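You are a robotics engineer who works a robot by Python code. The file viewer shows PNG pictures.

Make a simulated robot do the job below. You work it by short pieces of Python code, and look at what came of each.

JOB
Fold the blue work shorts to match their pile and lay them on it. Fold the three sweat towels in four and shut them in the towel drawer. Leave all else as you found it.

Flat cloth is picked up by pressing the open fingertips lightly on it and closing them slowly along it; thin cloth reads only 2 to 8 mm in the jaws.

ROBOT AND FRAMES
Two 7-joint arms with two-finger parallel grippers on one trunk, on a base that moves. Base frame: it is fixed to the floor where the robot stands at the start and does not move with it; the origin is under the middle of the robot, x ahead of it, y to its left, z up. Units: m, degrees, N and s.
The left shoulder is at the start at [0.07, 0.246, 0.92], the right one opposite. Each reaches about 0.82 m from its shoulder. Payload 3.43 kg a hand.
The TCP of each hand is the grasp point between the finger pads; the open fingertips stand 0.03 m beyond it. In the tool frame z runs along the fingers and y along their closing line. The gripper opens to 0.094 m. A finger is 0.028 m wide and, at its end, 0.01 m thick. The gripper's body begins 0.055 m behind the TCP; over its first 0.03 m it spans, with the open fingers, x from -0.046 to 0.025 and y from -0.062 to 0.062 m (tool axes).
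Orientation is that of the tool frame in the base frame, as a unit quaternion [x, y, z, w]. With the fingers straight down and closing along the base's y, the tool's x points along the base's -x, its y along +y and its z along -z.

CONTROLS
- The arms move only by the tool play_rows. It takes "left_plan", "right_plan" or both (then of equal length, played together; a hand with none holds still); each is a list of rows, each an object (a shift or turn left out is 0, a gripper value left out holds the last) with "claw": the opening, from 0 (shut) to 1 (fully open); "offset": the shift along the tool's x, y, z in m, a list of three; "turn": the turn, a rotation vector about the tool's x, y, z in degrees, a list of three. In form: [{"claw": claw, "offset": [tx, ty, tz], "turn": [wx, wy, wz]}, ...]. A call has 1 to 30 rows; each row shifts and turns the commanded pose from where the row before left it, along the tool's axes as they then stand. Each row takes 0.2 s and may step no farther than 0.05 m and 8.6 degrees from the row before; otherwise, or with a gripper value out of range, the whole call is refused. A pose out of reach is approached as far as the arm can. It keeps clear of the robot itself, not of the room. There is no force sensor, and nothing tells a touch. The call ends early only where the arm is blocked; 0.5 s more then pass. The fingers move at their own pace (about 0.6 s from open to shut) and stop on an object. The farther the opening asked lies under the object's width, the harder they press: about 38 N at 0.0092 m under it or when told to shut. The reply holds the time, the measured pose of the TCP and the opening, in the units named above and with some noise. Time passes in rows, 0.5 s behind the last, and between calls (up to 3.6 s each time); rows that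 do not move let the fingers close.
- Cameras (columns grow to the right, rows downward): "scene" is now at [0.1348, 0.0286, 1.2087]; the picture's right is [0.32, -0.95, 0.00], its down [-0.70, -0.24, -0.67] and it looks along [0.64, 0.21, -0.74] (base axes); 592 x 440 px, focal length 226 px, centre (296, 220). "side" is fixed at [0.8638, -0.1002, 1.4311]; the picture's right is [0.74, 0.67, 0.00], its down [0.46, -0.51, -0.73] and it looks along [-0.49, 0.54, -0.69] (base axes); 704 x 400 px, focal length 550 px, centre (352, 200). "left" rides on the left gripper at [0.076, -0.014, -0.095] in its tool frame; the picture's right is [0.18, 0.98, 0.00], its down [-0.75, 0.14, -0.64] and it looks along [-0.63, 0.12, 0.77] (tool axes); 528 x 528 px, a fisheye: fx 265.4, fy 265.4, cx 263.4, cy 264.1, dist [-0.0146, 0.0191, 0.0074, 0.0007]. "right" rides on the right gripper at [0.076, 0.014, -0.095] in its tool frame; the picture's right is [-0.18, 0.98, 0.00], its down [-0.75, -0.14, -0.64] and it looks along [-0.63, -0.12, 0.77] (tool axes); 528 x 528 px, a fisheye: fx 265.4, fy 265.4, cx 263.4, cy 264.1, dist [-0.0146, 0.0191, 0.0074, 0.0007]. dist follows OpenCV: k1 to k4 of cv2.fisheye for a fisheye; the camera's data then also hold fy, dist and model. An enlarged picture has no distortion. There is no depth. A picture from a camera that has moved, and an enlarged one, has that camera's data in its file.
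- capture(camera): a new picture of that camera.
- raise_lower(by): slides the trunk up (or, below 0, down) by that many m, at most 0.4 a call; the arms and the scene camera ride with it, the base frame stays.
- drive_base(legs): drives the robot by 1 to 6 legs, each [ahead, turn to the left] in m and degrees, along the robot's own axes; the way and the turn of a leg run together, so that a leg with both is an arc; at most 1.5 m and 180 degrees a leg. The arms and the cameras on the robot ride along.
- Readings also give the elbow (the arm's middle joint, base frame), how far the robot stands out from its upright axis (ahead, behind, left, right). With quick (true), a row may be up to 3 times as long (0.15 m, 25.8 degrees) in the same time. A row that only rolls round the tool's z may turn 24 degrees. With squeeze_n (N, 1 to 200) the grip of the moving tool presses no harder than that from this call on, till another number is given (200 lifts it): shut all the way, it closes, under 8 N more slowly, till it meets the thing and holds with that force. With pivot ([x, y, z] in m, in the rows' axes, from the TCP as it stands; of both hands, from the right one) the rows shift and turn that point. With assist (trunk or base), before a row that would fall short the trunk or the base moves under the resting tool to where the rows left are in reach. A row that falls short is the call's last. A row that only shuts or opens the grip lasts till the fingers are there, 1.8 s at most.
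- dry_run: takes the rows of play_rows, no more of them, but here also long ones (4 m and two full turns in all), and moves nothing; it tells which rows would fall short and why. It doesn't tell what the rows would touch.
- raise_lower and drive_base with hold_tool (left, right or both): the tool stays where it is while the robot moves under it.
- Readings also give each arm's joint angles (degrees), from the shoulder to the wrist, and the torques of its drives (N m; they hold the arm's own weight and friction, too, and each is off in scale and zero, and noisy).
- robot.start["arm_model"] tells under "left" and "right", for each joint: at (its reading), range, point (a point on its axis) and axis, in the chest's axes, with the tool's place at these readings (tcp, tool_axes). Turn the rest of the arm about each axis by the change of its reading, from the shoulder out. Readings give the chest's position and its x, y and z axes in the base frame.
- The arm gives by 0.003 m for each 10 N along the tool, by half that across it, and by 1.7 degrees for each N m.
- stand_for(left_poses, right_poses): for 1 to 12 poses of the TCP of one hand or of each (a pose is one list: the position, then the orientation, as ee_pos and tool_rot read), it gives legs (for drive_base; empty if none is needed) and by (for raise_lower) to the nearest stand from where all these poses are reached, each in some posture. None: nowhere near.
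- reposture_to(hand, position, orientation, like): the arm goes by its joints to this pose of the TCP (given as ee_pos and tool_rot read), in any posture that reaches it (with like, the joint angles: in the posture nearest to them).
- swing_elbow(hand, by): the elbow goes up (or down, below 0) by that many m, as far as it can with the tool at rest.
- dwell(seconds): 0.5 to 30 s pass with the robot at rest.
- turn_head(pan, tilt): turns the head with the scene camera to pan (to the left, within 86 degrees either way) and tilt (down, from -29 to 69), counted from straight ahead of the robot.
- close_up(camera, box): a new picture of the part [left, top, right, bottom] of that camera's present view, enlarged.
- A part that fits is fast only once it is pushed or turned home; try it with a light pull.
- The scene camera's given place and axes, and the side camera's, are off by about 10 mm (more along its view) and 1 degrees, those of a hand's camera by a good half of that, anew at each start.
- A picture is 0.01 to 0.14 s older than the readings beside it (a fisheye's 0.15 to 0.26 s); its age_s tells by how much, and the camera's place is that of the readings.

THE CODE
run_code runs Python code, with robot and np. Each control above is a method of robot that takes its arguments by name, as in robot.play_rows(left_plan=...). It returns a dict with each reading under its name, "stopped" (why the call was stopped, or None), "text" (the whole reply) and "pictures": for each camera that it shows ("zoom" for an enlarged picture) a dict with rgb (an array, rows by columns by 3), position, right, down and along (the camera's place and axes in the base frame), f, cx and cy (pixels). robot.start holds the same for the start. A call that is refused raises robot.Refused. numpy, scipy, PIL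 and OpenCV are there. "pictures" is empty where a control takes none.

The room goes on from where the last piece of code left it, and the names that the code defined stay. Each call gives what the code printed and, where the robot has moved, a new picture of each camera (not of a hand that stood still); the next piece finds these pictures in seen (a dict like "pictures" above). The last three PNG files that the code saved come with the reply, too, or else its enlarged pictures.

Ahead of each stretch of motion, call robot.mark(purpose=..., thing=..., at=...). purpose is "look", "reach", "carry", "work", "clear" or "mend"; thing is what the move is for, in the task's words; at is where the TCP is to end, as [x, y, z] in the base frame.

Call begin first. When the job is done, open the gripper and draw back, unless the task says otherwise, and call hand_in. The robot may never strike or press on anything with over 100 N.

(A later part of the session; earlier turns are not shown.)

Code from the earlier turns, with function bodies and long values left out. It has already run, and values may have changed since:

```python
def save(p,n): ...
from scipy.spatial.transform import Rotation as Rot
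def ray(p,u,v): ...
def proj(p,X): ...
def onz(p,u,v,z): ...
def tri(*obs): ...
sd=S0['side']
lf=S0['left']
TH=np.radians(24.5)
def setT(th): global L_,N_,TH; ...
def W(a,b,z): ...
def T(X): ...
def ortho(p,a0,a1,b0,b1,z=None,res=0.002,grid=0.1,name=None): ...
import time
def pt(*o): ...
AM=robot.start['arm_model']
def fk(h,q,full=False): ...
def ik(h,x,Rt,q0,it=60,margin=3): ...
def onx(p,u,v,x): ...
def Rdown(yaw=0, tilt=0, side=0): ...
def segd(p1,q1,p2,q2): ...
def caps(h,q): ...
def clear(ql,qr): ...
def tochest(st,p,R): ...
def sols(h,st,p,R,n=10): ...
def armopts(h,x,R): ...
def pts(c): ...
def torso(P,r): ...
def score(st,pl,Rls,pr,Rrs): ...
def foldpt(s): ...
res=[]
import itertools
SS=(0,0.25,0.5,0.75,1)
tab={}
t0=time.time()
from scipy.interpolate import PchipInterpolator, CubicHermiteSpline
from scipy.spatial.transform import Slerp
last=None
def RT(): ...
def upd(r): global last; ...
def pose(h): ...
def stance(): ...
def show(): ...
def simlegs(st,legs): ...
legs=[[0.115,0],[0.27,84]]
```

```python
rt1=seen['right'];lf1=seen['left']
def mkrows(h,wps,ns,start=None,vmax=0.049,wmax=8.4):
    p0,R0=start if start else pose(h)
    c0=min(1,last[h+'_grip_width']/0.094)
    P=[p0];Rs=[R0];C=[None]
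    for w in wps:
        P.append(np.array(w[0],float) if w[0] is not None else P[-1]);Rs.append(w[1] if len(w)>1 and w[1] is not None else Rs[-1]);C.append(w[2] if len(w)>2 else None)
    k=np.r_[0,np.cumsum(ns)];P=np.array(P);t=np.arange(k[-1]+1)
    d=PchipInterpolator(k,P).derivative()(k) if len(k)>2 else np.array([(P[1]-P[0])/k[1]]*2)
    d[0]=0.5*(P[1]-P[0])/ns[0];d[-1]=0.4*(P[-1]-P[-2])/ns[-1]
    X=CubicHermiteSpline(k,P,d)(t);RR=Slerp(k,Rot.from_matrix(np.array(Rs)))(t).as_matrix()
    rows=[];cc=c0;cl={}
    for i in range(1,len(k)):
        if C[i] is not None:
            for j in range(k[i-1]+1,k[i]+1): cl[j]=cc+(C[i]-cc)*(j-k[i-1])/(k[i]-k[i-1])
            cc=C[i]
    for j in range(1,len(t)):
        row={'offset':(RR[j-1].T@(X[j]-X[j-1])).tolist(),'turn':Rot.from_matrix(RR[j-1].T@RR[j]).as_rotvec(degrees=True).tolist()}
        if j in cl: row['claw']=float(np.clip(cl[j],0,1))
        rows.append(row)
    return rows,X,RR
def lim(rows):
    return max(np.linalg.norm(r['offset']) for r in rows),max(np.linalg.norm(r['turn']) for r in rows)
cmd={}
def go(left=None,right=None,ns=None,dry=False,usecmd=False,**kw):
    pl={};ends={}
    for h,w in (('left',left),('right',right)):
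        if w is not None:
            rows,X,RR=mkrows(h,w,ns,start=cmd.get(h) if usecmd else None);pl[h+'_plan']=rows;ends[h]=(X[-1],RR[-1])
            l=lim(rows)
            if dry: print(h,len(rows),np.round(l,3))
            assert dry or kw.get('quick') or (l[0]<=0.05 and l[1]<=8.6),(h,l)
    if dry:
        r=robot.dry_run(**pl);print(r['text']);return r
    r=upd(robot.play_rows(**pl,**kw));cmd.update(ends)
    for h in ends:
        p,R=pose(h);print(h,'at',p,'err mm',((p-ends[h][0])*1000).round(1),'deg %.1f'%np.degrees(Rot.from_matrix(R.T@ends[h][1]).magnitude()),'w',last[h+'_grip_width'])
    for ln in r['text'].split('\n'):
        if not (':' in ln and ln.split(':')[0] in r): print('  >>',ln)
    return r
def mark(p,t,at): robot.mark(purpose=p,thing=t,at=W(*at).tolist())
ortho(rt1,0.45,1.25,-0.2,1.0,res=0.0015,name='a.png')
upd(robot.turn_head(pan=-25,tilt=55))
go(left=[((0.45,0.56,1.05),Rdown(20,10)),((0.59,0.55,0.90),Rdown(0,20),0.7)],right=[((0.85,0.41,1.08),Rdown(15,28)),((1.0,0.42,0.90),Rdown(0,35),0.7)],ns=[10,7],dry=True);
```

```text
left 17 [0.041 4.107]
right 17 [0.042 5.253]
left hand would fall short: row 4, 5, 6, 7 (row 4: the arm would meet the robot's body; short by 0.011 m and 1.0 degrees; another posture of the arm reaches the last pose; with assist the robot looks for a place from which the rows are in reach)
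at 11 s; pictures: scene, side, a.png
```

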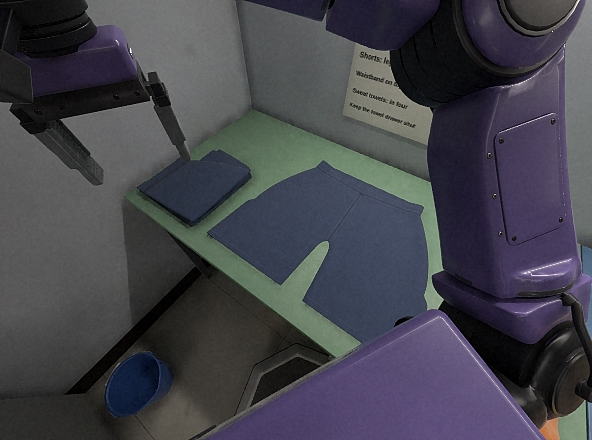

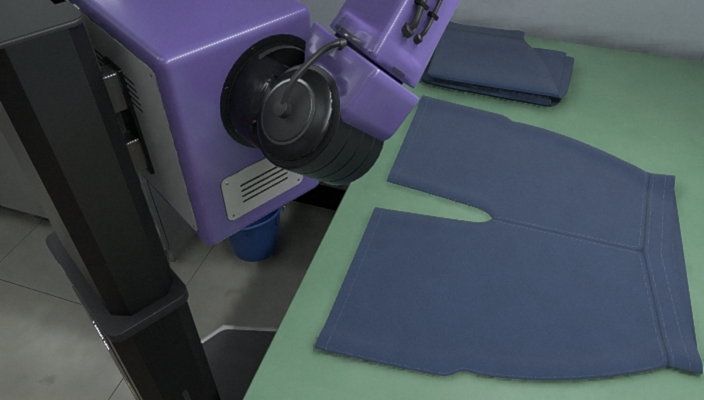

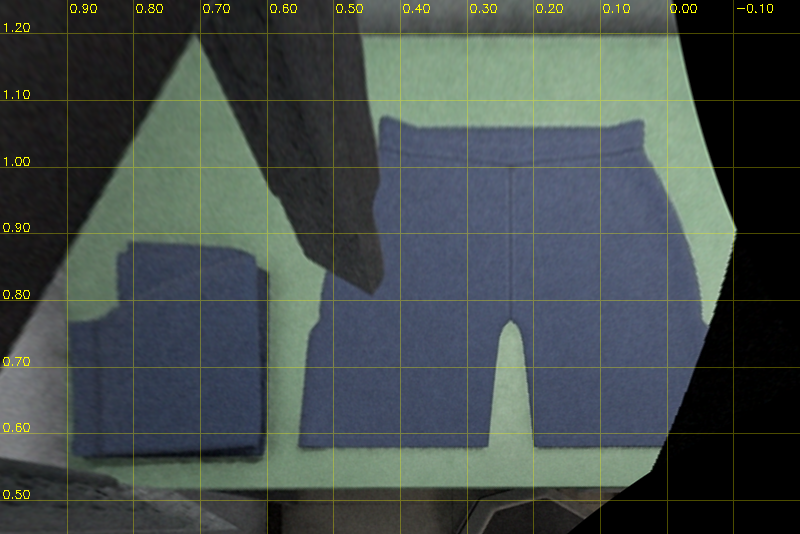

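```python
S1=stance();S2=simlegs(S1,[[-0.23,0]])+(S1[3],)
print(S2)
def track(h,q,path):
    out=[]
    for st,p,R in path:
        q,e=ik(h,*tochest(st,p,R),q,it=30);out.append((q,e))
    return out
def margin(h,q):
    rg=np.array(AM[h]['range']);return np.minimum(q-rg[:,0],rg[:,1]-q).min()
def lerpst(a,b,t): return tuple(np.array(a)*(1-t)+np.array(b)*t)
pathL=[(S1,foldpt(s)[0],Rdown(0,20)) for s in np.linspace(0,0.5,5)]+[(lerpst(S1,S2,t),foldpt(.5)[0],Rdown(0,20)) for t in (.33,.66,1)]+[(S2,foldpt(s)[0],Rdown(0,20)) for s in np.linspace(0.6,1,5)]
for q in sols('left',S1,(0.59,0.55,0.90),Rdown(0,20),n=30):
    tr=track('left',q,pathL)
    print(q.round(0),fk('left',q,True)[2][3].round(2),'->',tr[-1][0].round(0),fk('left',tr[-1][0],True)[2][3].round(2),'err %.3f'%max(e for _,e in tr),'m %.0f'%min(margin('left',q) for q,_ in tr))
print()
pathR=[(S1,foldpt(s)[1],Rdown(0,35)) for s in np.linspace(0,0.5,5)]+[(lerpst(S1,S2,t),foldpt(.5)[1],Rdown(0,35)) for t in (.33,.66,1)]+[(S2,foldpt(s)[1],Rdown(0,35)) for s in np.linspace(0.6,1,5)]
for q,e in track('right',last['right_joint angles'],[(S1,(0.7,0.41,1.15),Rdown(35,15)),(S1,(0.85,0.41,1.08),Rdown(15,28)),(S1,(1,0.42,0.9),Rdown(0,35))]+pathR):print(q.round(0),round(e,4),fk('right',q,True)[2][3].round(2))
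```

```text
(np.float64(0.22404781985661903), np.float64(-0.17048625225518863), np.float64(60.1), 1.1098)
[135. -17.   8.  86.  45. -42. -57.] [0.29 0.16 0.17] -> [  55.  -20.   90.   83. -107.  -98.   71.] [ 0.29  0.12 -0.15] err 0.003 m 3
[134. -11.  13.  86.  32. -40. -49.] [0.29 0.18 0.18] -> [  55.  -20.   90.   83. -107.  -98.   71.] [ 0.29  0.12 -0.15] err 0.003 m 3
[ 69.  26. 113.  86.  42.  98. 144.] [ 0.33  0.35 -0.09] -> [ 20. -17. 110.  94. -26. 112. 155.] [ 0.17  0.13 -0.25] err 0.040 m 6
[ 97.  28.  76.  86.  79.  70. 156.] [0.34 0.36 0.02] -> [ 26. -14. 106.  94. -17. 108. 162.] [ 0.2   0.15 -0.24] err 0.042 m 3
[ 135.  -19.    6.   86. -153.   43.   99.] [0.28 0.15 0.17] -> [  55.  -20.   90.   83. -107.  -98.   71.] [ 0.29  0.12 -0.15] err 0.094 m 3
[117.  18.  48.  86. -40. -50.  -0.] [0.33 0.31 0.11] -> [  55.  -20.   90.   83. -107.  -98.   71.] [ 0.29  0.12 -0.15] err 0.003 m 3
[130.  -1.  23.  86.   5. -38. -32.] [0.31 0.23 0.17] -> [  55.  -20.   90.   83. -107.  -98.   71.] [ 0.29  0.12 -0.15] err 0.003 m 3
[132.  -5.  19.  86.  17. -38. -40.] [0.3  0.21 0.17] -> [  55.  -20.   90.   83. -107.  -98.   71.] [ 0.29  0.12 -0.15] err 0.004 m 3
[ 97.  28.  75.  86.  80.  70. 157.] [0.34 0.36 0.03] -> [ 27. -14. 106.  94. -17. 108. 163.] [ 0.2   0.15 -0.24] err 0.042 m 3
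[132.  -4.  20.  86.  14. -38. -38.] [0.3  0.21 0.17] -> [  55.  -20.   90.   83. -107.  -98.   71.] [ 0.29  0.12 -0.15] err 0.003 m 3
[ 135.  -19.    6.   86. -152.   44.   98.] [0.28 0.15 0.17] -> [  55.  -20.   90.   83. -107.  -98.   71.] [ 0.29  0.12 -0.15] err 0.095 m 3

[ 137.   29.   68.   92.   80.  110. -135.] 0.0001 [ 0.26 -0.36  0.19]
[ 133.   37.   55.   92.   64.  101. -120.] 0.0 [ 0.26 -0.4   0.16]
[ 108.   34.   49.   69.   55.   82. -105.] 0.0 [ 0.32 -0.39  0.06]
[  94.   32.   51.   57.   56.   71. -102.] 0.0 [ 0.33 -0.38  0.  ]
[ 103.   37.   49.   66.   55.   76. -104.] 0.0001 [ 0.31 -0.4   0.04]
[ 113.   45.   46.   79.   52.   80. -105.] 0.0002 [ 0.28 -0.44  0.07]
[ 124.   56.   41.   93.   47.   85. -107.] 0.0 [ 0.23 -0.48  0.08]
[ 137.   71.   33.  105.   38.   90. -112.] 0.0 [ 0.16 -0.51  0.06]
[ 124.   55.   39.   85.   51.   80. -112.] 0.0 [ 0.23 -0.47  0.08]
[ 111.   41.   46.   59.   62.   76. -120.] 0.0 [ 0.29 -0.42  0.06]
[  95.   22.   54.   19.   73.   72. -137.] 0.0174 [ 0.35 -0.33  0.  ]
[ 102.   34.   50.   38.   69.   73. -131.] 0.0002 [ 0.32 -0.39  0.03]
[ 108.   46.   46.   57.   63.   70. -123.] 0.0 [ 0.28 -0.44  0.05]
[ 110.   53.   43.   66.   59.   67. -117.] 0.0001 [ 0.26 -0.47  0.04]
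[ 108.   57.   42.   69.   56.   63. -113.] 0.0 [ 0.24 -0.48  0.03]
[ 102.   56.   42.   68.   56.   58. -108.] 0.0 [ 0.25 -0.48  0.02]
at 11 s; pictures: none, as the robot has not moved
```

```python
sd2=seen['side']
def side_on_y(u,v,y):
    o,d=ray(sd2,u,v);o=tochest(S1,T(o),np.eye(3))[0];d=Rot.from_euler('z',-S1[2],degrees=True).apply(T(d))
    return o+d*(y-o[1])/d[1]
for y in (-0.16,): print([side_on_y(u,v,y) for u,v in [(213,244),(320,184),(168,50),(308,10)]])
print('column',[side_on_y(u,v,-0.125) for u,v in [(186,293),(120,335)]])
def torsoclr(h,q):
    P,r=pts(caps(h,q));d=np.maximum(np.abs(P-[0.03,0,-0.05])-[0.11,0.16,0.15],0)
    return (np.linalg.norm(d,axis=1)-r)[4:].min()
def FP(s):
    return (0.60,0.235+0.30*np.cos(np.pi*s),0.81+0.17*np.sin(np.pi*s)),(1.03,0.235+0.18*np.cos(np.pi*s),0.81+0.13*np.sin(np.pi*s))
qR0=np.array([94,32,51,57,56,71,-102.])
for tl,sl in ((42,0),(42,-12),(50,0)):
  qL0=ik('left',*tochest(S1,FP(0)[0],Rdown(0,tl)),[117,18,48,86,-40,-50,0])[0]
  for leg in ([-0.25,0],[-0.27,-6],[-0.29,-4],[-0.30,0]):
    sw=0.55
    def oL(s):return Rdown(0,tl,sl*s)
    def oR(s):return Rdown(0,35,35*min(1,s/sw))
    seq=[(S1,s) for s in np.linspace(0,sw,5)]+[(simlegs(S1,[[leg[0]*t,leg[1]*t]])+(S1[3],),sw) for t in (.33,.66,1)]
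    S2=seq[-1][0];seq+=[(S2,s) for s in np.linspace(sw+.1,1,4)]
    a=track('left',qL0,[(st,FP(s)[0],oL(s)) for st,s in seq]);b=track('right',qR0,[(st,FP(s)[1],oR(s)) for st,s in seq])
    print(tl,sl,leg,np.round(S2[:3],2),'leg dist %.2f'%np.hypot(S2[0]-.55,S2[1]+.355),'err %.3f %.3f'%(max(e for _,e in a),max(e for _,e in b)),'minq4R %.0f'%min(q[3] for q,_ in b),'clr %.3f'%min(clear(x[0],y[0]) for x,y in zip(a,b)),'torso',np.round([torsoclr('left',a[i][0]) for i in (4,-1)],3),a[4][0].round(0),a[-1][0].round(0))
print(qL0)
```

```text
[array([-0.0396, -0.16  , -0.1557]), array([ 0.1217, -0.16  , -0.1574]), array([-0.0353, -0.16  ,  0.0902]), array([ 0.1182, -0.16  ,  0.0801])]
column [array([-0.0772, -0.125 , -0.2505]), array([-0.1676, -0.125 , -0.2541])]
42 0 [-0.25, 0] [ 0.21 -0.19 60.1 ] leg dist 0.38 err 0.000 0.000 minq4R 49 clr 0.107 torso [-0.006  0.035] [163.  -9.  65. 131.  47.  17. -59.] [  91.  -20.   64.   94.   26.   55. -112.]
42 0 [-0.27, -6] [ 0.19 -0.2  54.1 ] leg dist 0.39 err 0.000 0.010 minq4R 16 clr 0.115 torso [-0.006  0.072] [163.  -9.  65. 131.  47.  17. -59.] [  99.  -20.   59.   94.   31.   49. -101.]
42 0 [-0.29, -4] [ 0.19 -0.22 56.1 ] leg dist 0.39 err 0.000 0.024 minq4R 28 clr 0.115 torso [-0.006  0.08 ] [163.  -9.  65. 131.  47.  17. -59.] [  99.  -20.   58.   91.   34.   45. -104.]
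42 0 [-0.3, 0] [ 0.19 -0.23 60.1 ] leg dist 0.38 err 0.000 0.011 minq4R 17 clr 0.115 torso [-0.006  0.081] [163.  -9.  65. 131.  47.  17. -59.] [  95.  -20.   61.   89.   35.   44. -111.]
42 -12 [-0.25, 0] [ 0.21 -0.19 60.1 ] leg dist 0.38 err 0.000 0.000 minq4R 49 clr 0.125 torso [0.001 0.071] [166. -10.  60. 131.  -9.  10.  -1.] [  96.  -18.   60.   94. -127.  -32.   92.]
42 -12 [-0.27, -6] [ 0.19 -0.2  54.1 ] leg dist 0.39 err 0.000 0.010 minq4R 16 clr 0.125 torso [0.001 0.077] [166. -10.  60. 131.  -9.  10.  -1.] [106. -20.  53.  94.  33.  25. -84.]
42 -12 [-0.29, -4] [ 0.19 -0.22 56.1 ] leg dist 0.39 err 0.000 0.024 minq4R 28 clr 0.125 torso [0.001 0.078] [166. -10.  60. 131.  -9.  10.  -1.] [105. -20.  53.  90.  39.  22. -92.]
42 -12 [-0.3, 0] [ 0.19 -0.23 60.1 ] leg dist 0.38 err 0.000 0.011 minq4R 17 clr 0.125 torso [0.001 0.08 ] [166. -10.  60. 131.  -9.  10.  -1.] [ 101.  -20.   55.   88. -122.  -21.   85.]
50 0 [-0.25, 0] [ 0.21 -0.19 60.1 ] leg dist 0.38 err 0.000 0.000 minq4R 49 clr 0.116 torso [-0.019  0.026] [167. -12.  64. 135.  13.  27. -28.] [  88.  -18.   62.   97.   10.   57. -102.]
50 0 [-0.27, -6] [ 0.19 -0.2  54.1 ] leg dist 0.39 err 0.000 0.010 minq4R 16 clr 0.120 torso [-0.019  0.061] [167. -12.  64. 135.  13.  27. -28.] [ 94. -17.  59.  96.  12.  54. -94.]
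50 0 [-0.29, -4] [ 0.19 -0.22 56.1 ] leg dist 0.39 err 0.000 0.024 minq4R 28 clr 0.120 torso [-0.019  0.076] [167. -12.  64. 135.  13.  27. -28.] [ 95. -18.  58.  94.  15.  49. -94.]
50 0 [-0.3, 0] [ 0.19 -0.23 60.1 ] leg dist 0.38 err 0.000 0.011 minq4R 17 clr 0.120 torso [-0.019  0.076] [167. -12.  64. 135.  13.  27. -28.] [ 96. -20.  57.  92.  16.  44. -94.]
[ 99.2071  28.9138  48.1827  93.6185 -66.7907  -3.0493 -14.8923]
at 11 s; pictures: none, as the robot has not moved
```

```python
def quat(R): return Rot.from_matrix(RT()@R).as_quat().tolist()
qL=ik('left',*tochest(S1,(0.565,0.55,0.885),Rdown(0,30)),[112,20,52,88,-50,-35,0])[0];print(qL)
mark('reach','blue work shorts',(0.99,0.42,0.875))
go(right=[((0.80,0.41,1.08),Rdown(20,25)),((0.99,0.42,0.875),Rdown(0,35),0.65)],ns=[8,8])
mark('reach','blue work shorts',(0.565,0.55,0.885))
upd(robot.reposture_to(hand='left',position=W(0.565,0.55,0.885).tolist(),orientation=quat(Rdown(0,30)),like=qL.tolist()))
show()
```

```text
[115.1624  28.9872  47.9579  96.1624 -52.4889 -35.9322  -2.4847]
right at [0.9898 0.4205 0.8749] err mm [-0.2  0.5 -0.1] deg 0.1 w 0.061
t 17.8 stance (np.float64(0.3387), np.float64(0.0289), np.float64(60.1), 1.1103) out [0.72, 0.27, 0.45, 0.46]
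left [0.5654 0.5505 0.8853] z-axis [ 0.5  -0.   -0.87] y-axis [-0.  1. -0.] w 0.094 q [115.2, 29.3, 47.8, 96.2, -52.2, -36.3, -2.8] elbow [0.18 0.49 1.2 ]
right [0.9899 0.421  0.8752] z-axis [ 0.58  0.   -0.82] y-axis [-0.  1.  0.] w 0.061 q [105.0, 33.1, 49.4, 69.7, 53.7, 80.5, -101.1] elbow [0.83 0.11 1.16]
at 18 s; pictures: scene, right, left, side
```

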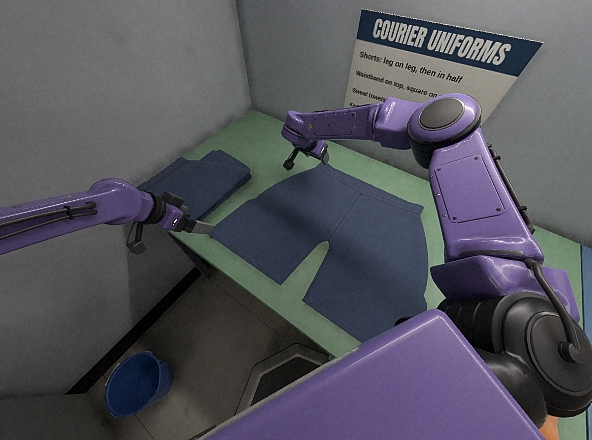

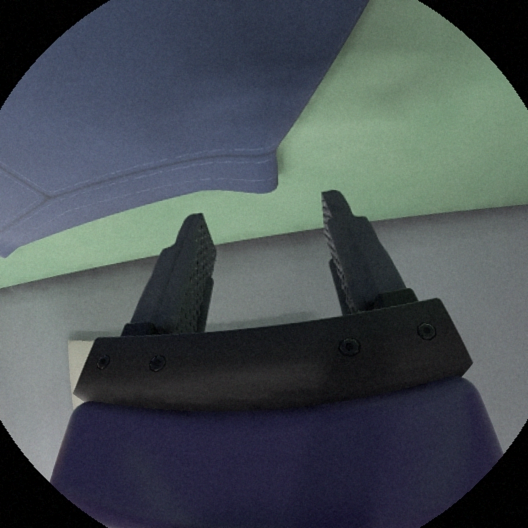

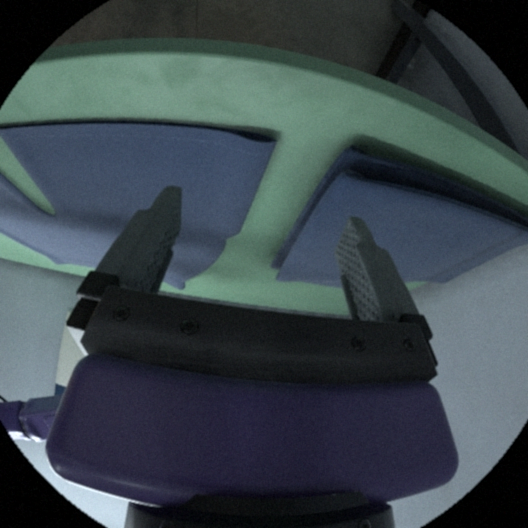

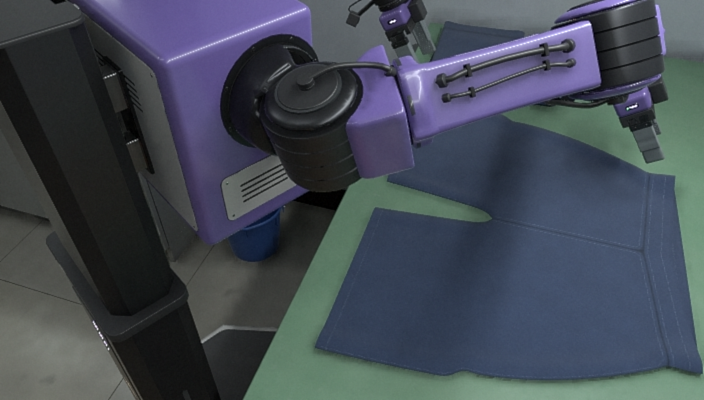

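```python
lf2=seen['left'];rt2=seen['right']
print('hem corner',pt((lf2,276,141),(lf,466,151),(lf1,91,185),(rt1,281,190)))
print('hem corner L only',pt((lf2,276,141),(lf,466,151),(lf1,91,185)))
print('crotch',pt((lf2,53,214),(lf,289,276),(rt1,119,149)))
print('junction',pt((rt2,47,197),(rt1,76,215),(sd,642,250)))
print('waist corner',pt((rt2,277,188),(rt1,121,271),(lf2,183,288)))
ortho(lf2,0.48,0.92,0.35,0.95,res=0.0008,grid=0.05,name='a.png',z=0.785)
ortho(rt2,0.85,1.15,0.2,0.6,res=0.0006,grid=0.05,name='b.png',z=0.785)
z=robot.close_up(camera='left',box=[190,80,450,300])['pictures']['zoom'];save(z,'c.png')
for h,p in (('left',lf2),('right',rt2)):
    x,R=pose(h);w=last[h+'_grip_width']
    print(h,[proj(p,RT()@(x+R@[sx*0.008,sy*w/2,0.03])).round(0) for sy in(-1,1) for sx in (1,-1)])
```

```text
hem corner (array([0.5825, 0.5517, 0.7825]), [0.0038, 0.0014, 0.0045, 0.001])
hem corner L only (array([0.5834, 0.5518, 0.7817]), [0.0037, 0.0009, 0.0046])
crotch (array([0.7709, 0.2399, 0.776 ]), [0.0017, 0.0009, 0.0015])
junction (array([0.9959, 0.2377, 0.7876]), [0.0016, 0.0008, 0.0015])
waist corner (array([1.0604, 0.4299, 0.7901]), [0.0031, 0.0019, 0.0029])
left [array([181., 201.]), array([180., 226.]), array([348., 228.]), array([338., 250.])]
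right [array([208., 226.]), array([216., 248.]), array([317., 208.]), array([319., 232.])]
at 18 s; pictures: a.png, b.png, c.png
```

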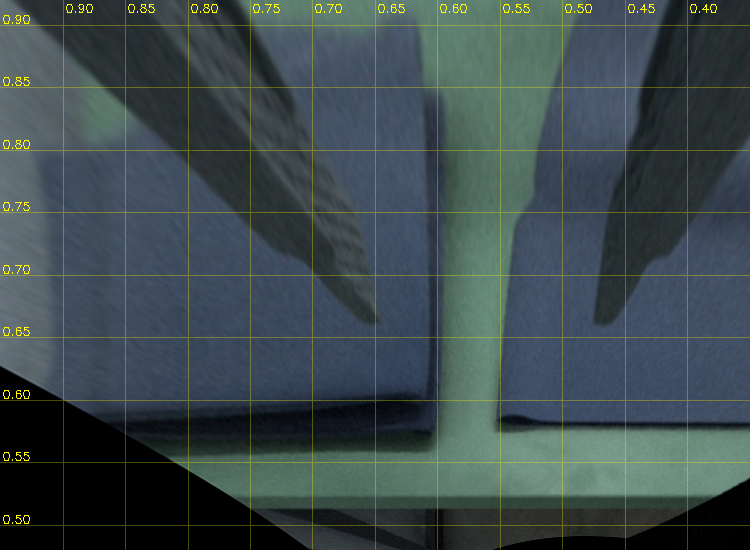

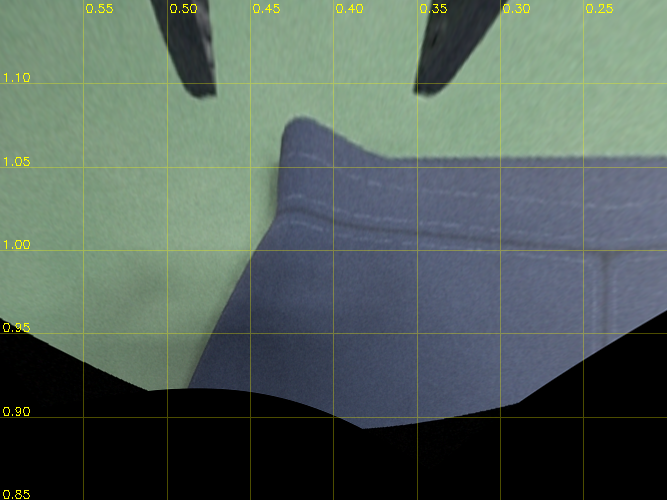

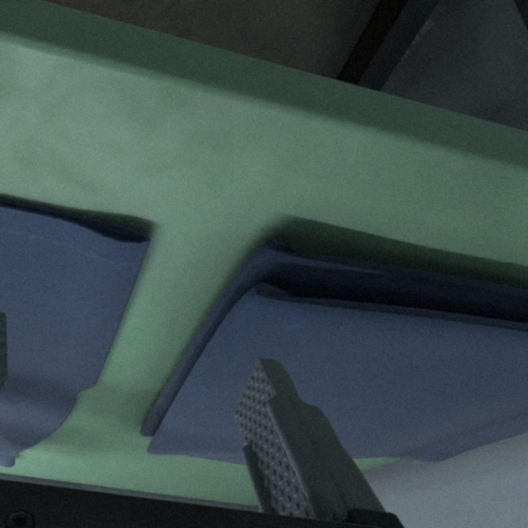

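```python
def force(h):
    q=last[h+'_joint angles'];x,R,P,A=fk(h,q,True);J=np.r_[np.cross(A,x-P).T,A.T]
    return np.linalg.lstsq(J[:3].T,np.array(last[h+'_joint torques']),rcond=None)[0]
go(left=[((0.585,0.540,0.835),Rdown(0,30),0.53),((0.587,0.540,0.820),)],right=[((1.017,0.421,0.835),Rdown(0,35),0.53),((1.021,0.421,0.8195),)],ns=[3,2])
print(force('left'),force('right'))
go(left=[((0.587,0.540,0.813),)],right=[((1.021,0.421,0.8125),)],ns=[2],usecmd=True)
print(force('left'),force('right'))
```

```text
left at [0.5869 0.5396 0.8194] err mm [-0.1 -0.4 -0.6] deg 0.2 w 0.05
right at [1.021  0.421  0.8183] err mm [-0.  -0.  -1.2] deg 0.3 w 0.05
[-10.737    8.2233  36.2545] [-16.506    3.1081  39.2546]
left at [0.5865 0.5393 0.8154] err mm [-0.5 -0.7  2.4] deg 0.3 w 0.05
right at [1.0207 0.4209 0.8157] err mm [-0.3 -0.1  3.2] deg 0.6 w 0.05
[-9.3984  8.5159 29.9365] [-16.5586   4.4385  32.6297]
at 20 s; pictures: scene, right, left, side
```

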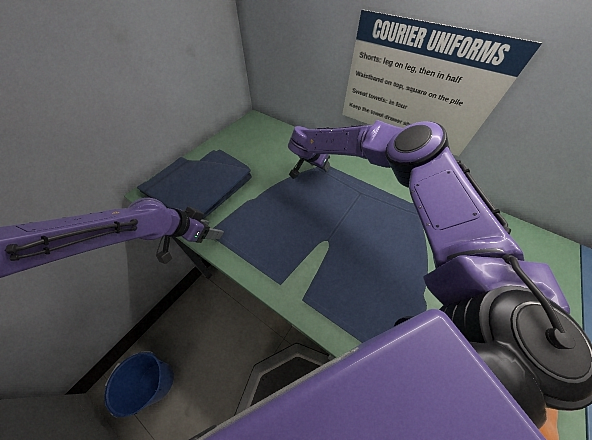

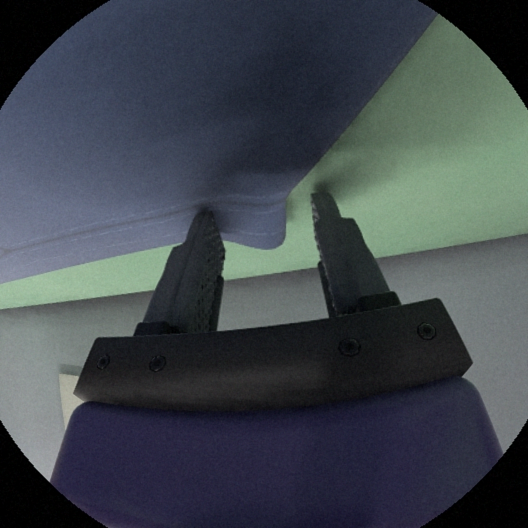

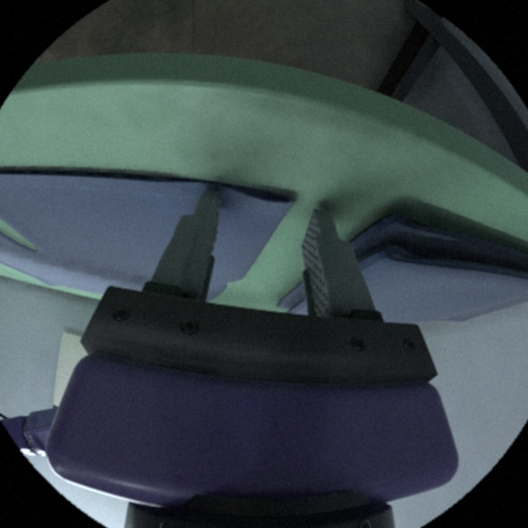

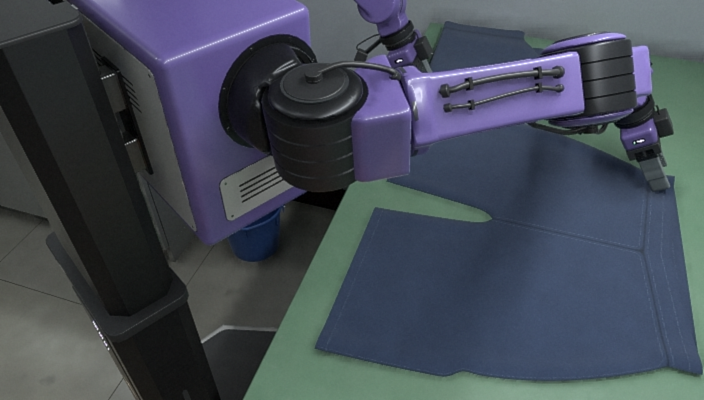

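```python
mark('work','blue work shorts',(0.59,0.51,0.85))
go(left=[((0.588,0.521,0.813),None,0.0),(None,None,0.0)],right=[((1.021,0.402,0.813),None,0.0),(None,None,0.0)],ns=[8,1],usecmd=True)
go(left=[((0.589,0.515,0.855),)],right=[((1.02,0.396,0.85),)],ns=[3],usecmd=True)
```

```text
left at [0.5877 0.5208 0.8156] err mm [-0.3 -0.2  2.6] deg 0.4 w 0.0078
right at [1.0193 0.4032 0.8161] err mm [-1.7  1.2  3.1] deg 0.3 w 0.0073
left at [0.5888 0.5148 0.8545] err mm [-0.2 -0.2 -0.5] deg 0.1 w 0.003
right at [1.0192 0.3958 0.8492] err mm [-0.8 -0.2 -0.8] deg 0.3 w 0.007
at 28 s; pictures: scene, right, left, side
```

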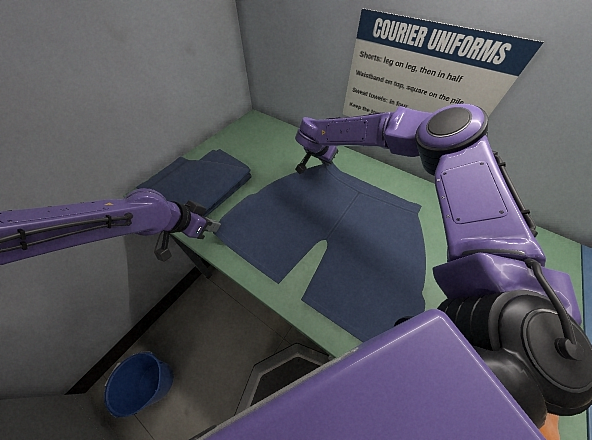

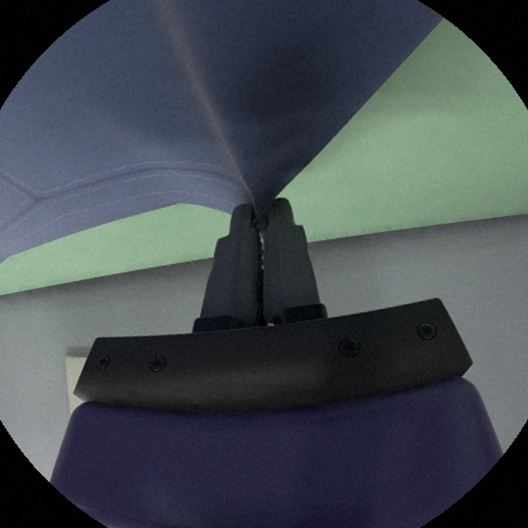

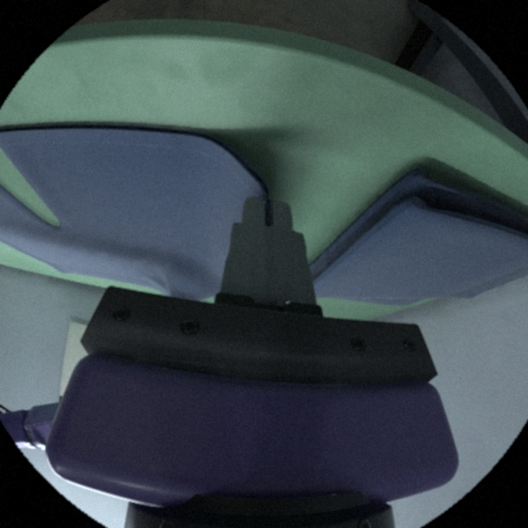

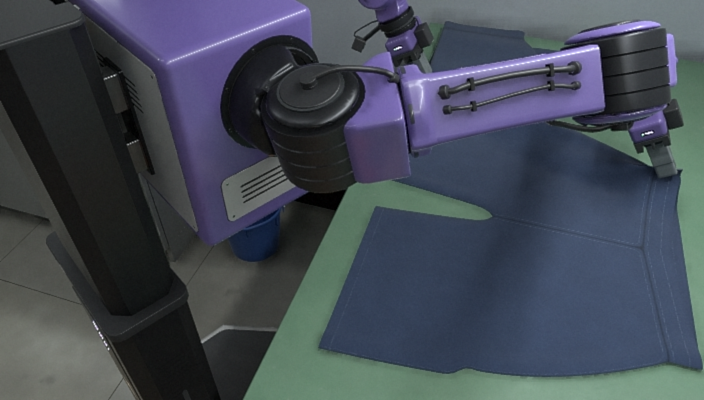

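```python
save(robot.close_up(camera='left',box=[190,120,340,270])['pictures']['zoom'],'a.png')
save(robot.close_up(camera='right',box=[190,130,340,280])['pictures']['zoom'],'b.png')
ortho(seen['scene'],0.45,1.2,-0.15,0.95,res=0.0015,name='c.png',z=0.783)
wl=[((0.592,0.44,0.94),),((0.595,0.285,1.00),)];wr=[((1.016,0.33,0.90),Rdown(0,35,10)),((1.014,0.235,0.935),Rdown(0,35,28))]
go(left=wl,right=wr,ns=[5,6],usecmd=True,dry=True);
```

```text
left 11 [0.034 0.   ]
right 11 [0.02 3.  ]
every row is in reach
at 28 s; pictures: scene, side, a.png, b.png, c.png
```

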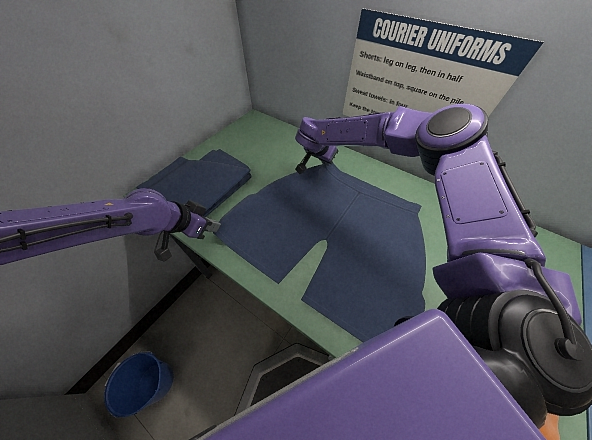

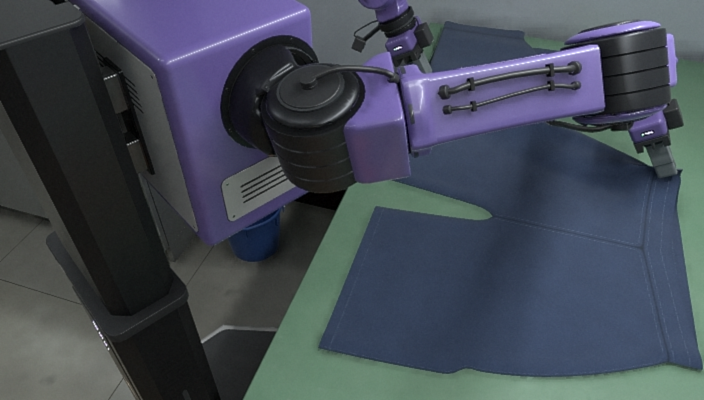

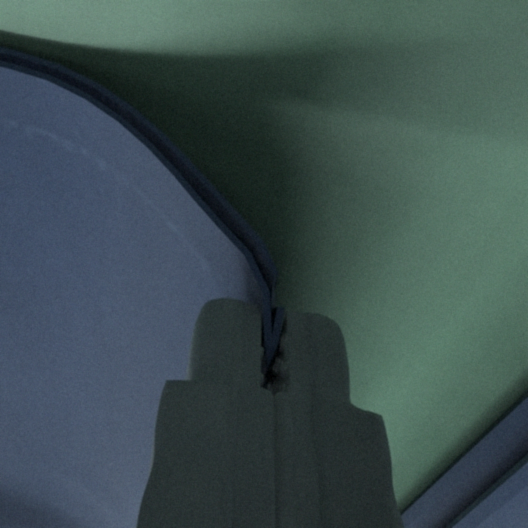

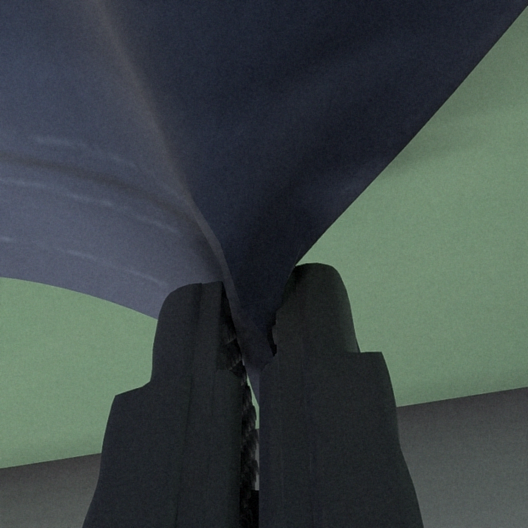

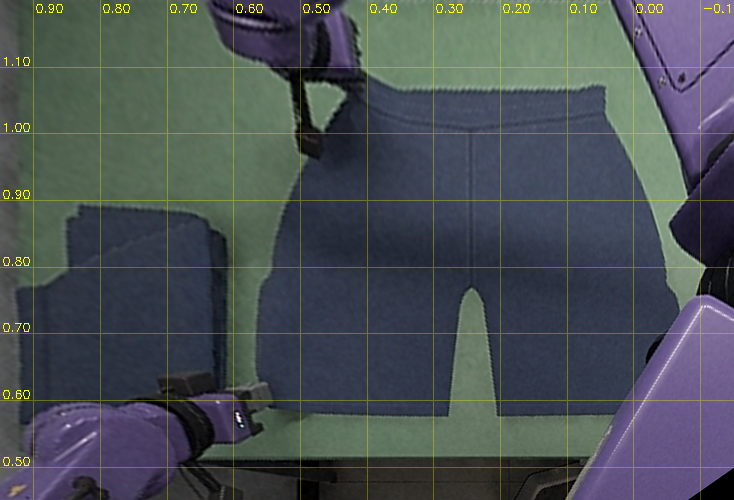

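```python
mark('work','blue work shorts',(0.595,0.285,1.0))
go(left=wl,right=wr,ns=[5,6],usecmd=True)
r=upd(robot.drive_base(legs=[[-0.25,0]],hold_tool='both'));show()
```

```text
left at [0.5939 0.2839 0.9987] err mm [-1.1 -1.1 -1.3] deg 0.0 w 0.003
right at [1.0134 0.2351 0.934 ] err mm [-0.6  0.1 -1. ] deg 0.3 w 0.007
t 37.4 stance (np.float64(0.2109), np.float64(-0.1898), np.float64(60.1), 1.1097) out [0.8, 0.27, 0.32, 0.52]
left [0.5938 0.2805 0.999 ] z-axis [ 0.5  -0.   -0.87] y-axis [0. 1. 0.] w 0.003 q [116.9, 3.9, 59.4, 69.4, -35.1, -53.9, 5.5] elbow [0.17 0.22 1.23]
right [1.0129 0.23   0.934 ] z-axis [ 0.51  0.47 -0.72] y-axis [-0.26  0.88  0.39] w 0.007 q [98.8, 38.5, 57.4, 42.1, 85.7, 42.1, -129.9] elbow [ 0.72 -0.13  1.13]
at 38 s; pictures: scene, right, left, side
```

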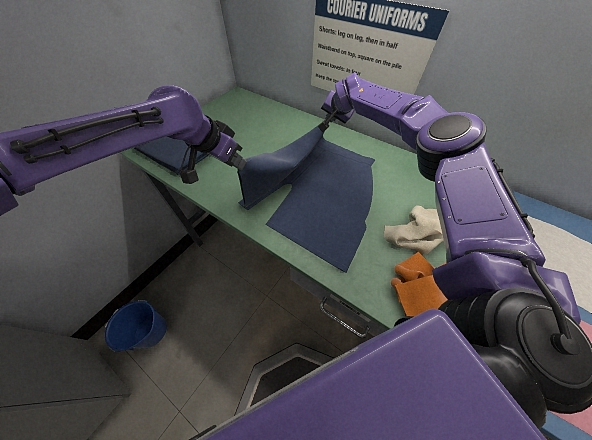

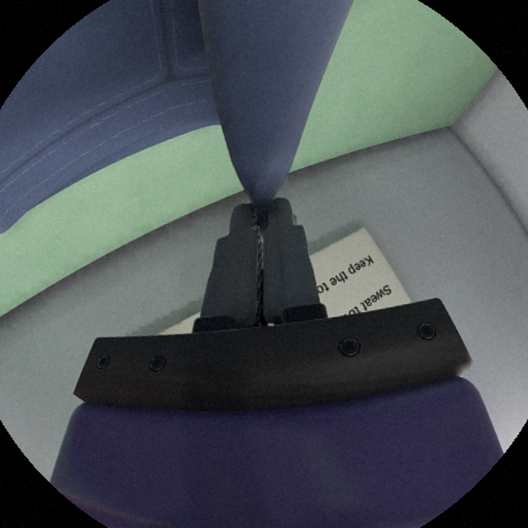

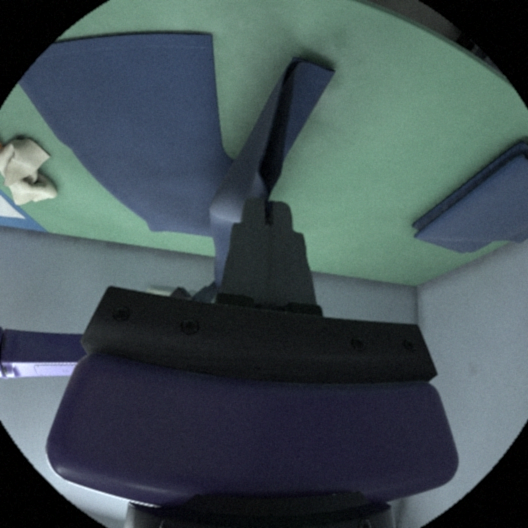

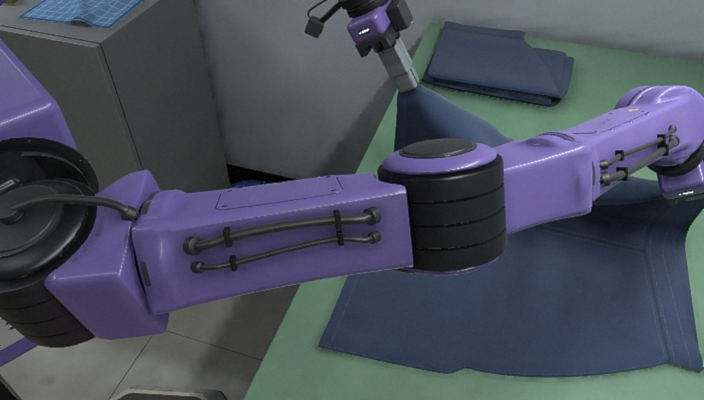

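```python
ortho(seen['left'],0.48,1.15,-0.35,0.5,res=0.0012,grid=0.05,name='a.png',z=0.783)
ortho(seen['scene'],0.48,1.2,-0.45,0.5,res=0.0012,grid=0.05,name='b.png',z=0.783)
ortho(seen['side'],0.48,1.15,-0.35,0.5,res=0.0012,grid=0.05,name='c.png',z=0.783)
wl=[((0.595,0.13,0.975),Rdown(0,32)),((0.596,0.0,0.89),Rdown(0,35)),((0.595,-0.045,0.835),Rdown(0,35))]
wr=[((1.014,0.145,0.905),Rdown(0,35,30)),((1.016,0.085,0.855),Rdown(0,35,30)),((1.018,0.062,0.83),Rdown(0,35,30))]
go(left=wl,right=wr,ns=[5,5,4],dry=True);
```

```text
left 14 [0.035 0.6  ]
right 14 [0.021 0.379]
every row is in reach
at 38 s; pictures: scene, side, a.png, b.png, c.png
```

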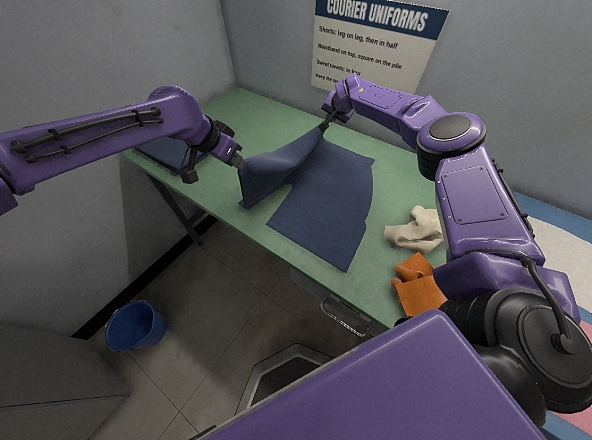

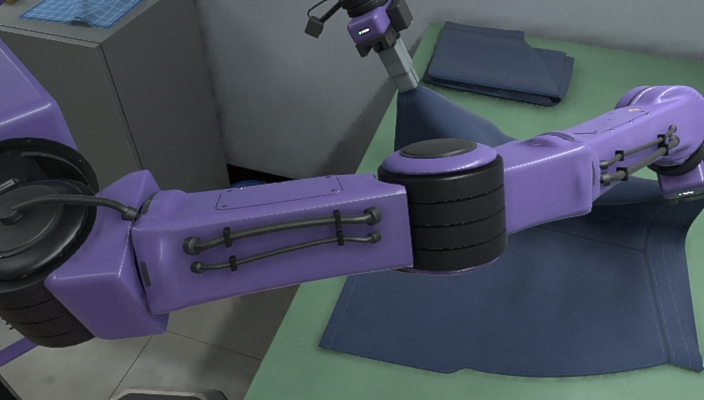

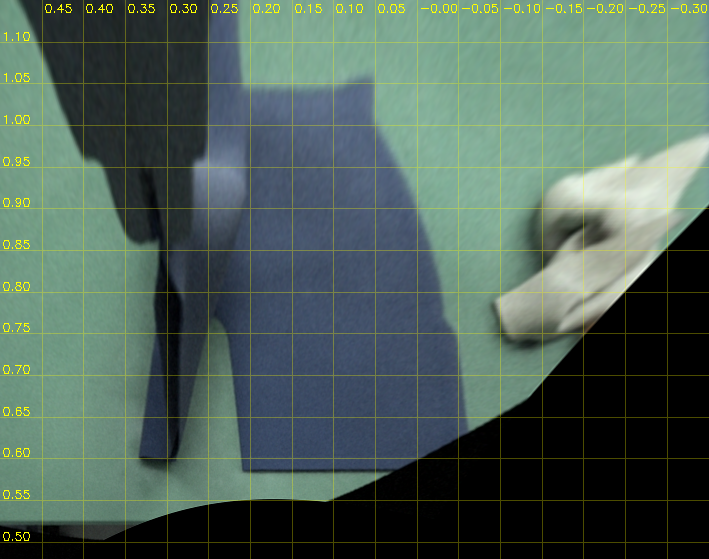

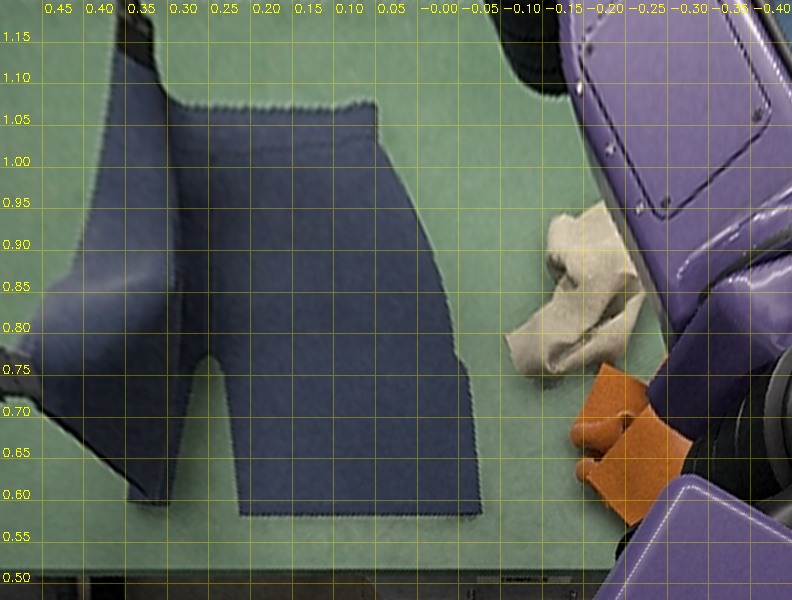

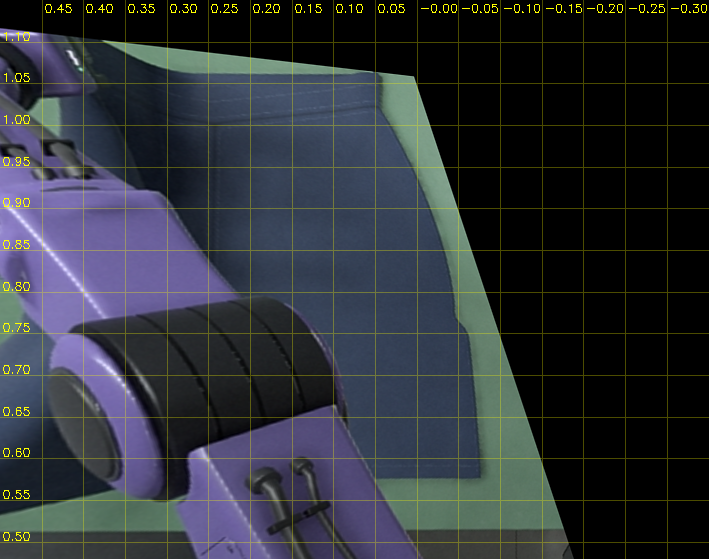

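```python
mark('work','blue work shorts',(0.587,-0.04,0.83))
wl=[((0.592,0.13,0.975),Rdown(0,32)),((0.589,0.0,0.89),Rdown(0,35)),((0.586,-0.040,0.83),Rdown(0,35))]
wr=[((1.016,0.15,0.905),Rdown(0,35,30)),((1.02,0.09,0.855),Rdown(0,35,30)),((1.022,0.07,0.83),Rdown(0,35,30))]
go(left=wl,right=wr,ns=[5,6,4]);show()
```

```text
left at [ 0.5868 -0.0401  0.8307] err mm [ 0.8 -0.1  0.7] deg 0.3 w 0.003
right at [1.0217 0.0697 0.8299] err mm [-0.3 -0.3 -0.1] deg 0.2 w 0.007
t 42.4 stance (np.float64(0.2109), np.float64(-0.1898), np.float64(60.1), 1.1102) out [0.67, 0.27, 0.31, 0.61]
left [ 0.5868 -0.0401  0.8307] z-axis [ 0.57 -0.   -0.82] y-axis [-0.  1. -0.] w 0.003 q [87.0, -12.3, 71.9, 96.8, -111.4, -63.2, 83.4] elbow [0.25 0.19 1.09]
right [1.0217 0.0697 0.8299] z-axis [ 0.5   0.5  -0.71] y-axis [-0.28  0.87  0.41] w 0.007 q [101.1, 67.0, 48.3, 72.4, 68.6, 24.0, -111.4] elbow [ 0.75 -0.27  1.12]
at 43 s; pictures: scene, right, left, side
```

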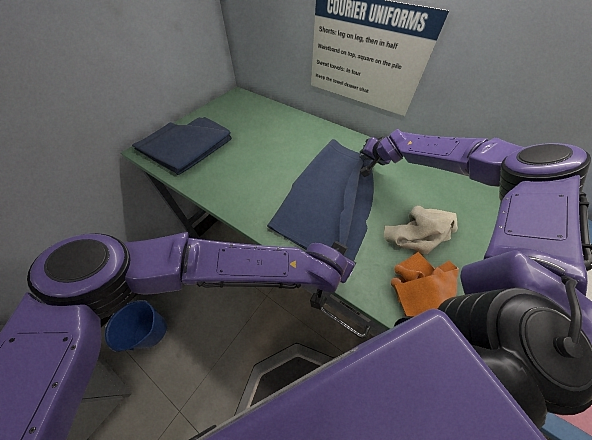

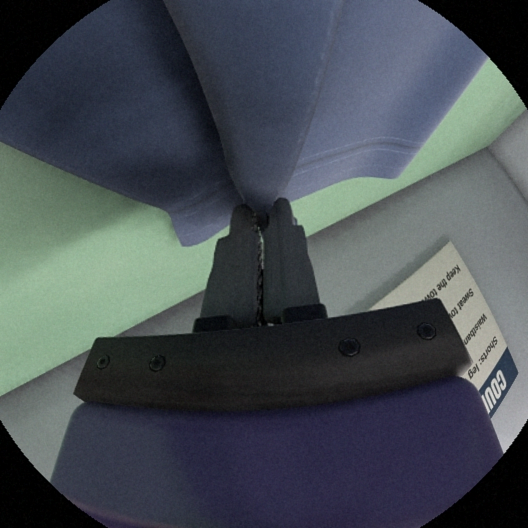

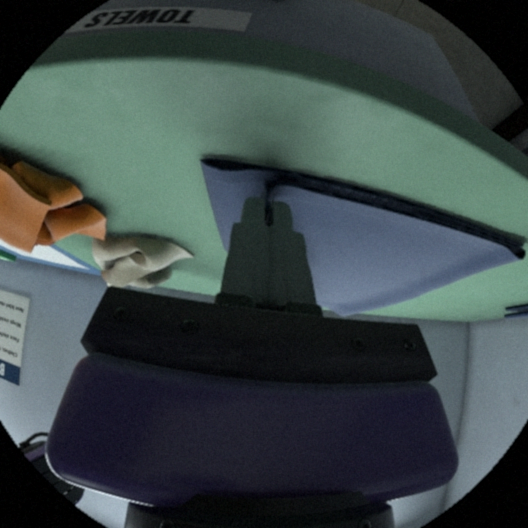

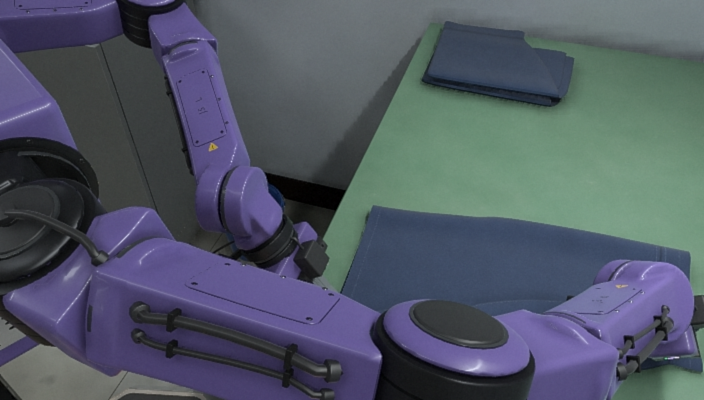

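```python
save(robot.close_up(camera='scene',box=[255,125,415,275])['pictures']['zoom'],'a.png')
ortho(seen['scene'],0.48,1.2,-0.45,0.5,res=0.0012,grid=0.05,name='b.png',z=0.787)
save(robot.close_up(camera='left',box=[180,110,380,310])['pictures']['zoom'],'c.png')
```

```text
at 44 s; pictures: a.png, b.png, c.png
```

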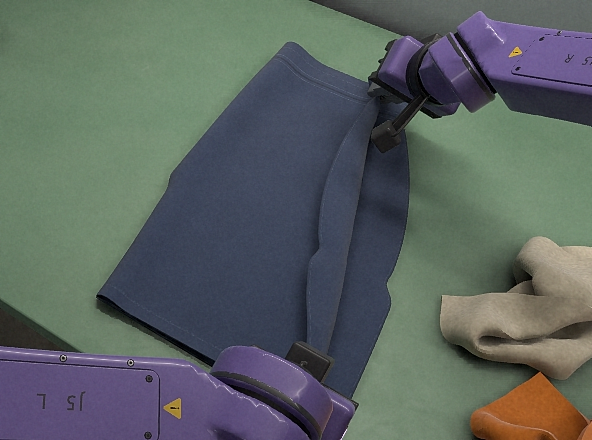

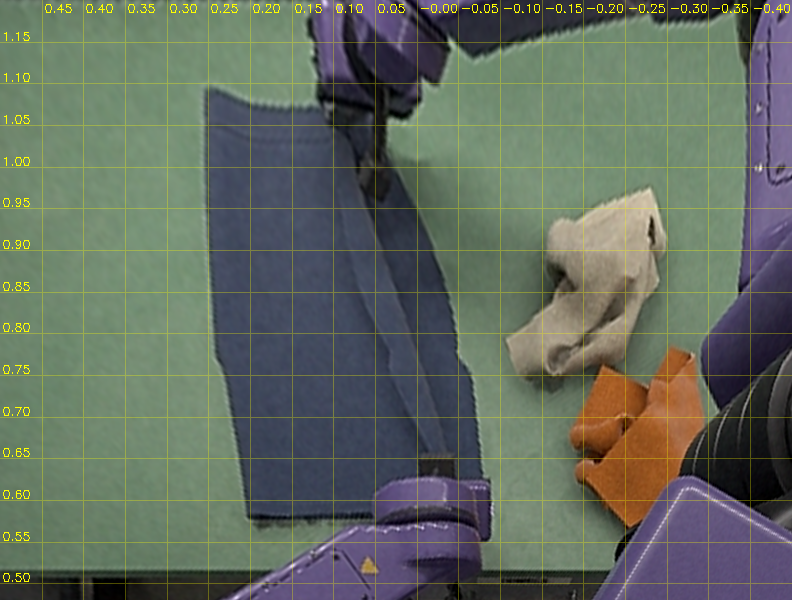

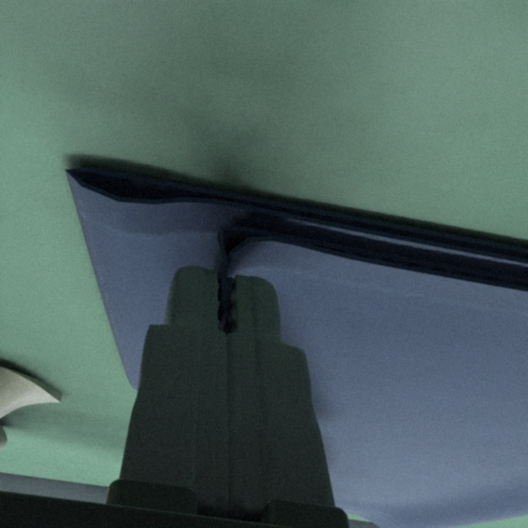

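```python
mark('clear','blue work shorts',(0.57,-0.085,0.87))
go(left=[((0.586,-0.038,0.83),None,0.7),((0.586,-0.085,0.836),),((0.575,-0.10,0.87),)],
   right=[((1.02,0.076,0.835),Rdown(0,35,12),0.7),((1.02,0.03,0.84),),((1.0,0.015,0.875),)],ns=[4,4,2],usecmd=True)
z=robot.close_up(camera='scene',box=[255,125,415,275])['pictures']['zoom'];save(z,'a.png')
```

```text
left at [ 0.5749 -0.0996  0.8704] err mm [-0.1  0.4  0.4] deg 0.3 w 0.0659
right at [0.9996 0.0149 0.875 ] err mm [-0.4 -0.1  0. ] deg 0.2 w 0.0659
at 46 s; pictures: scene, right, left, side, a.png
```

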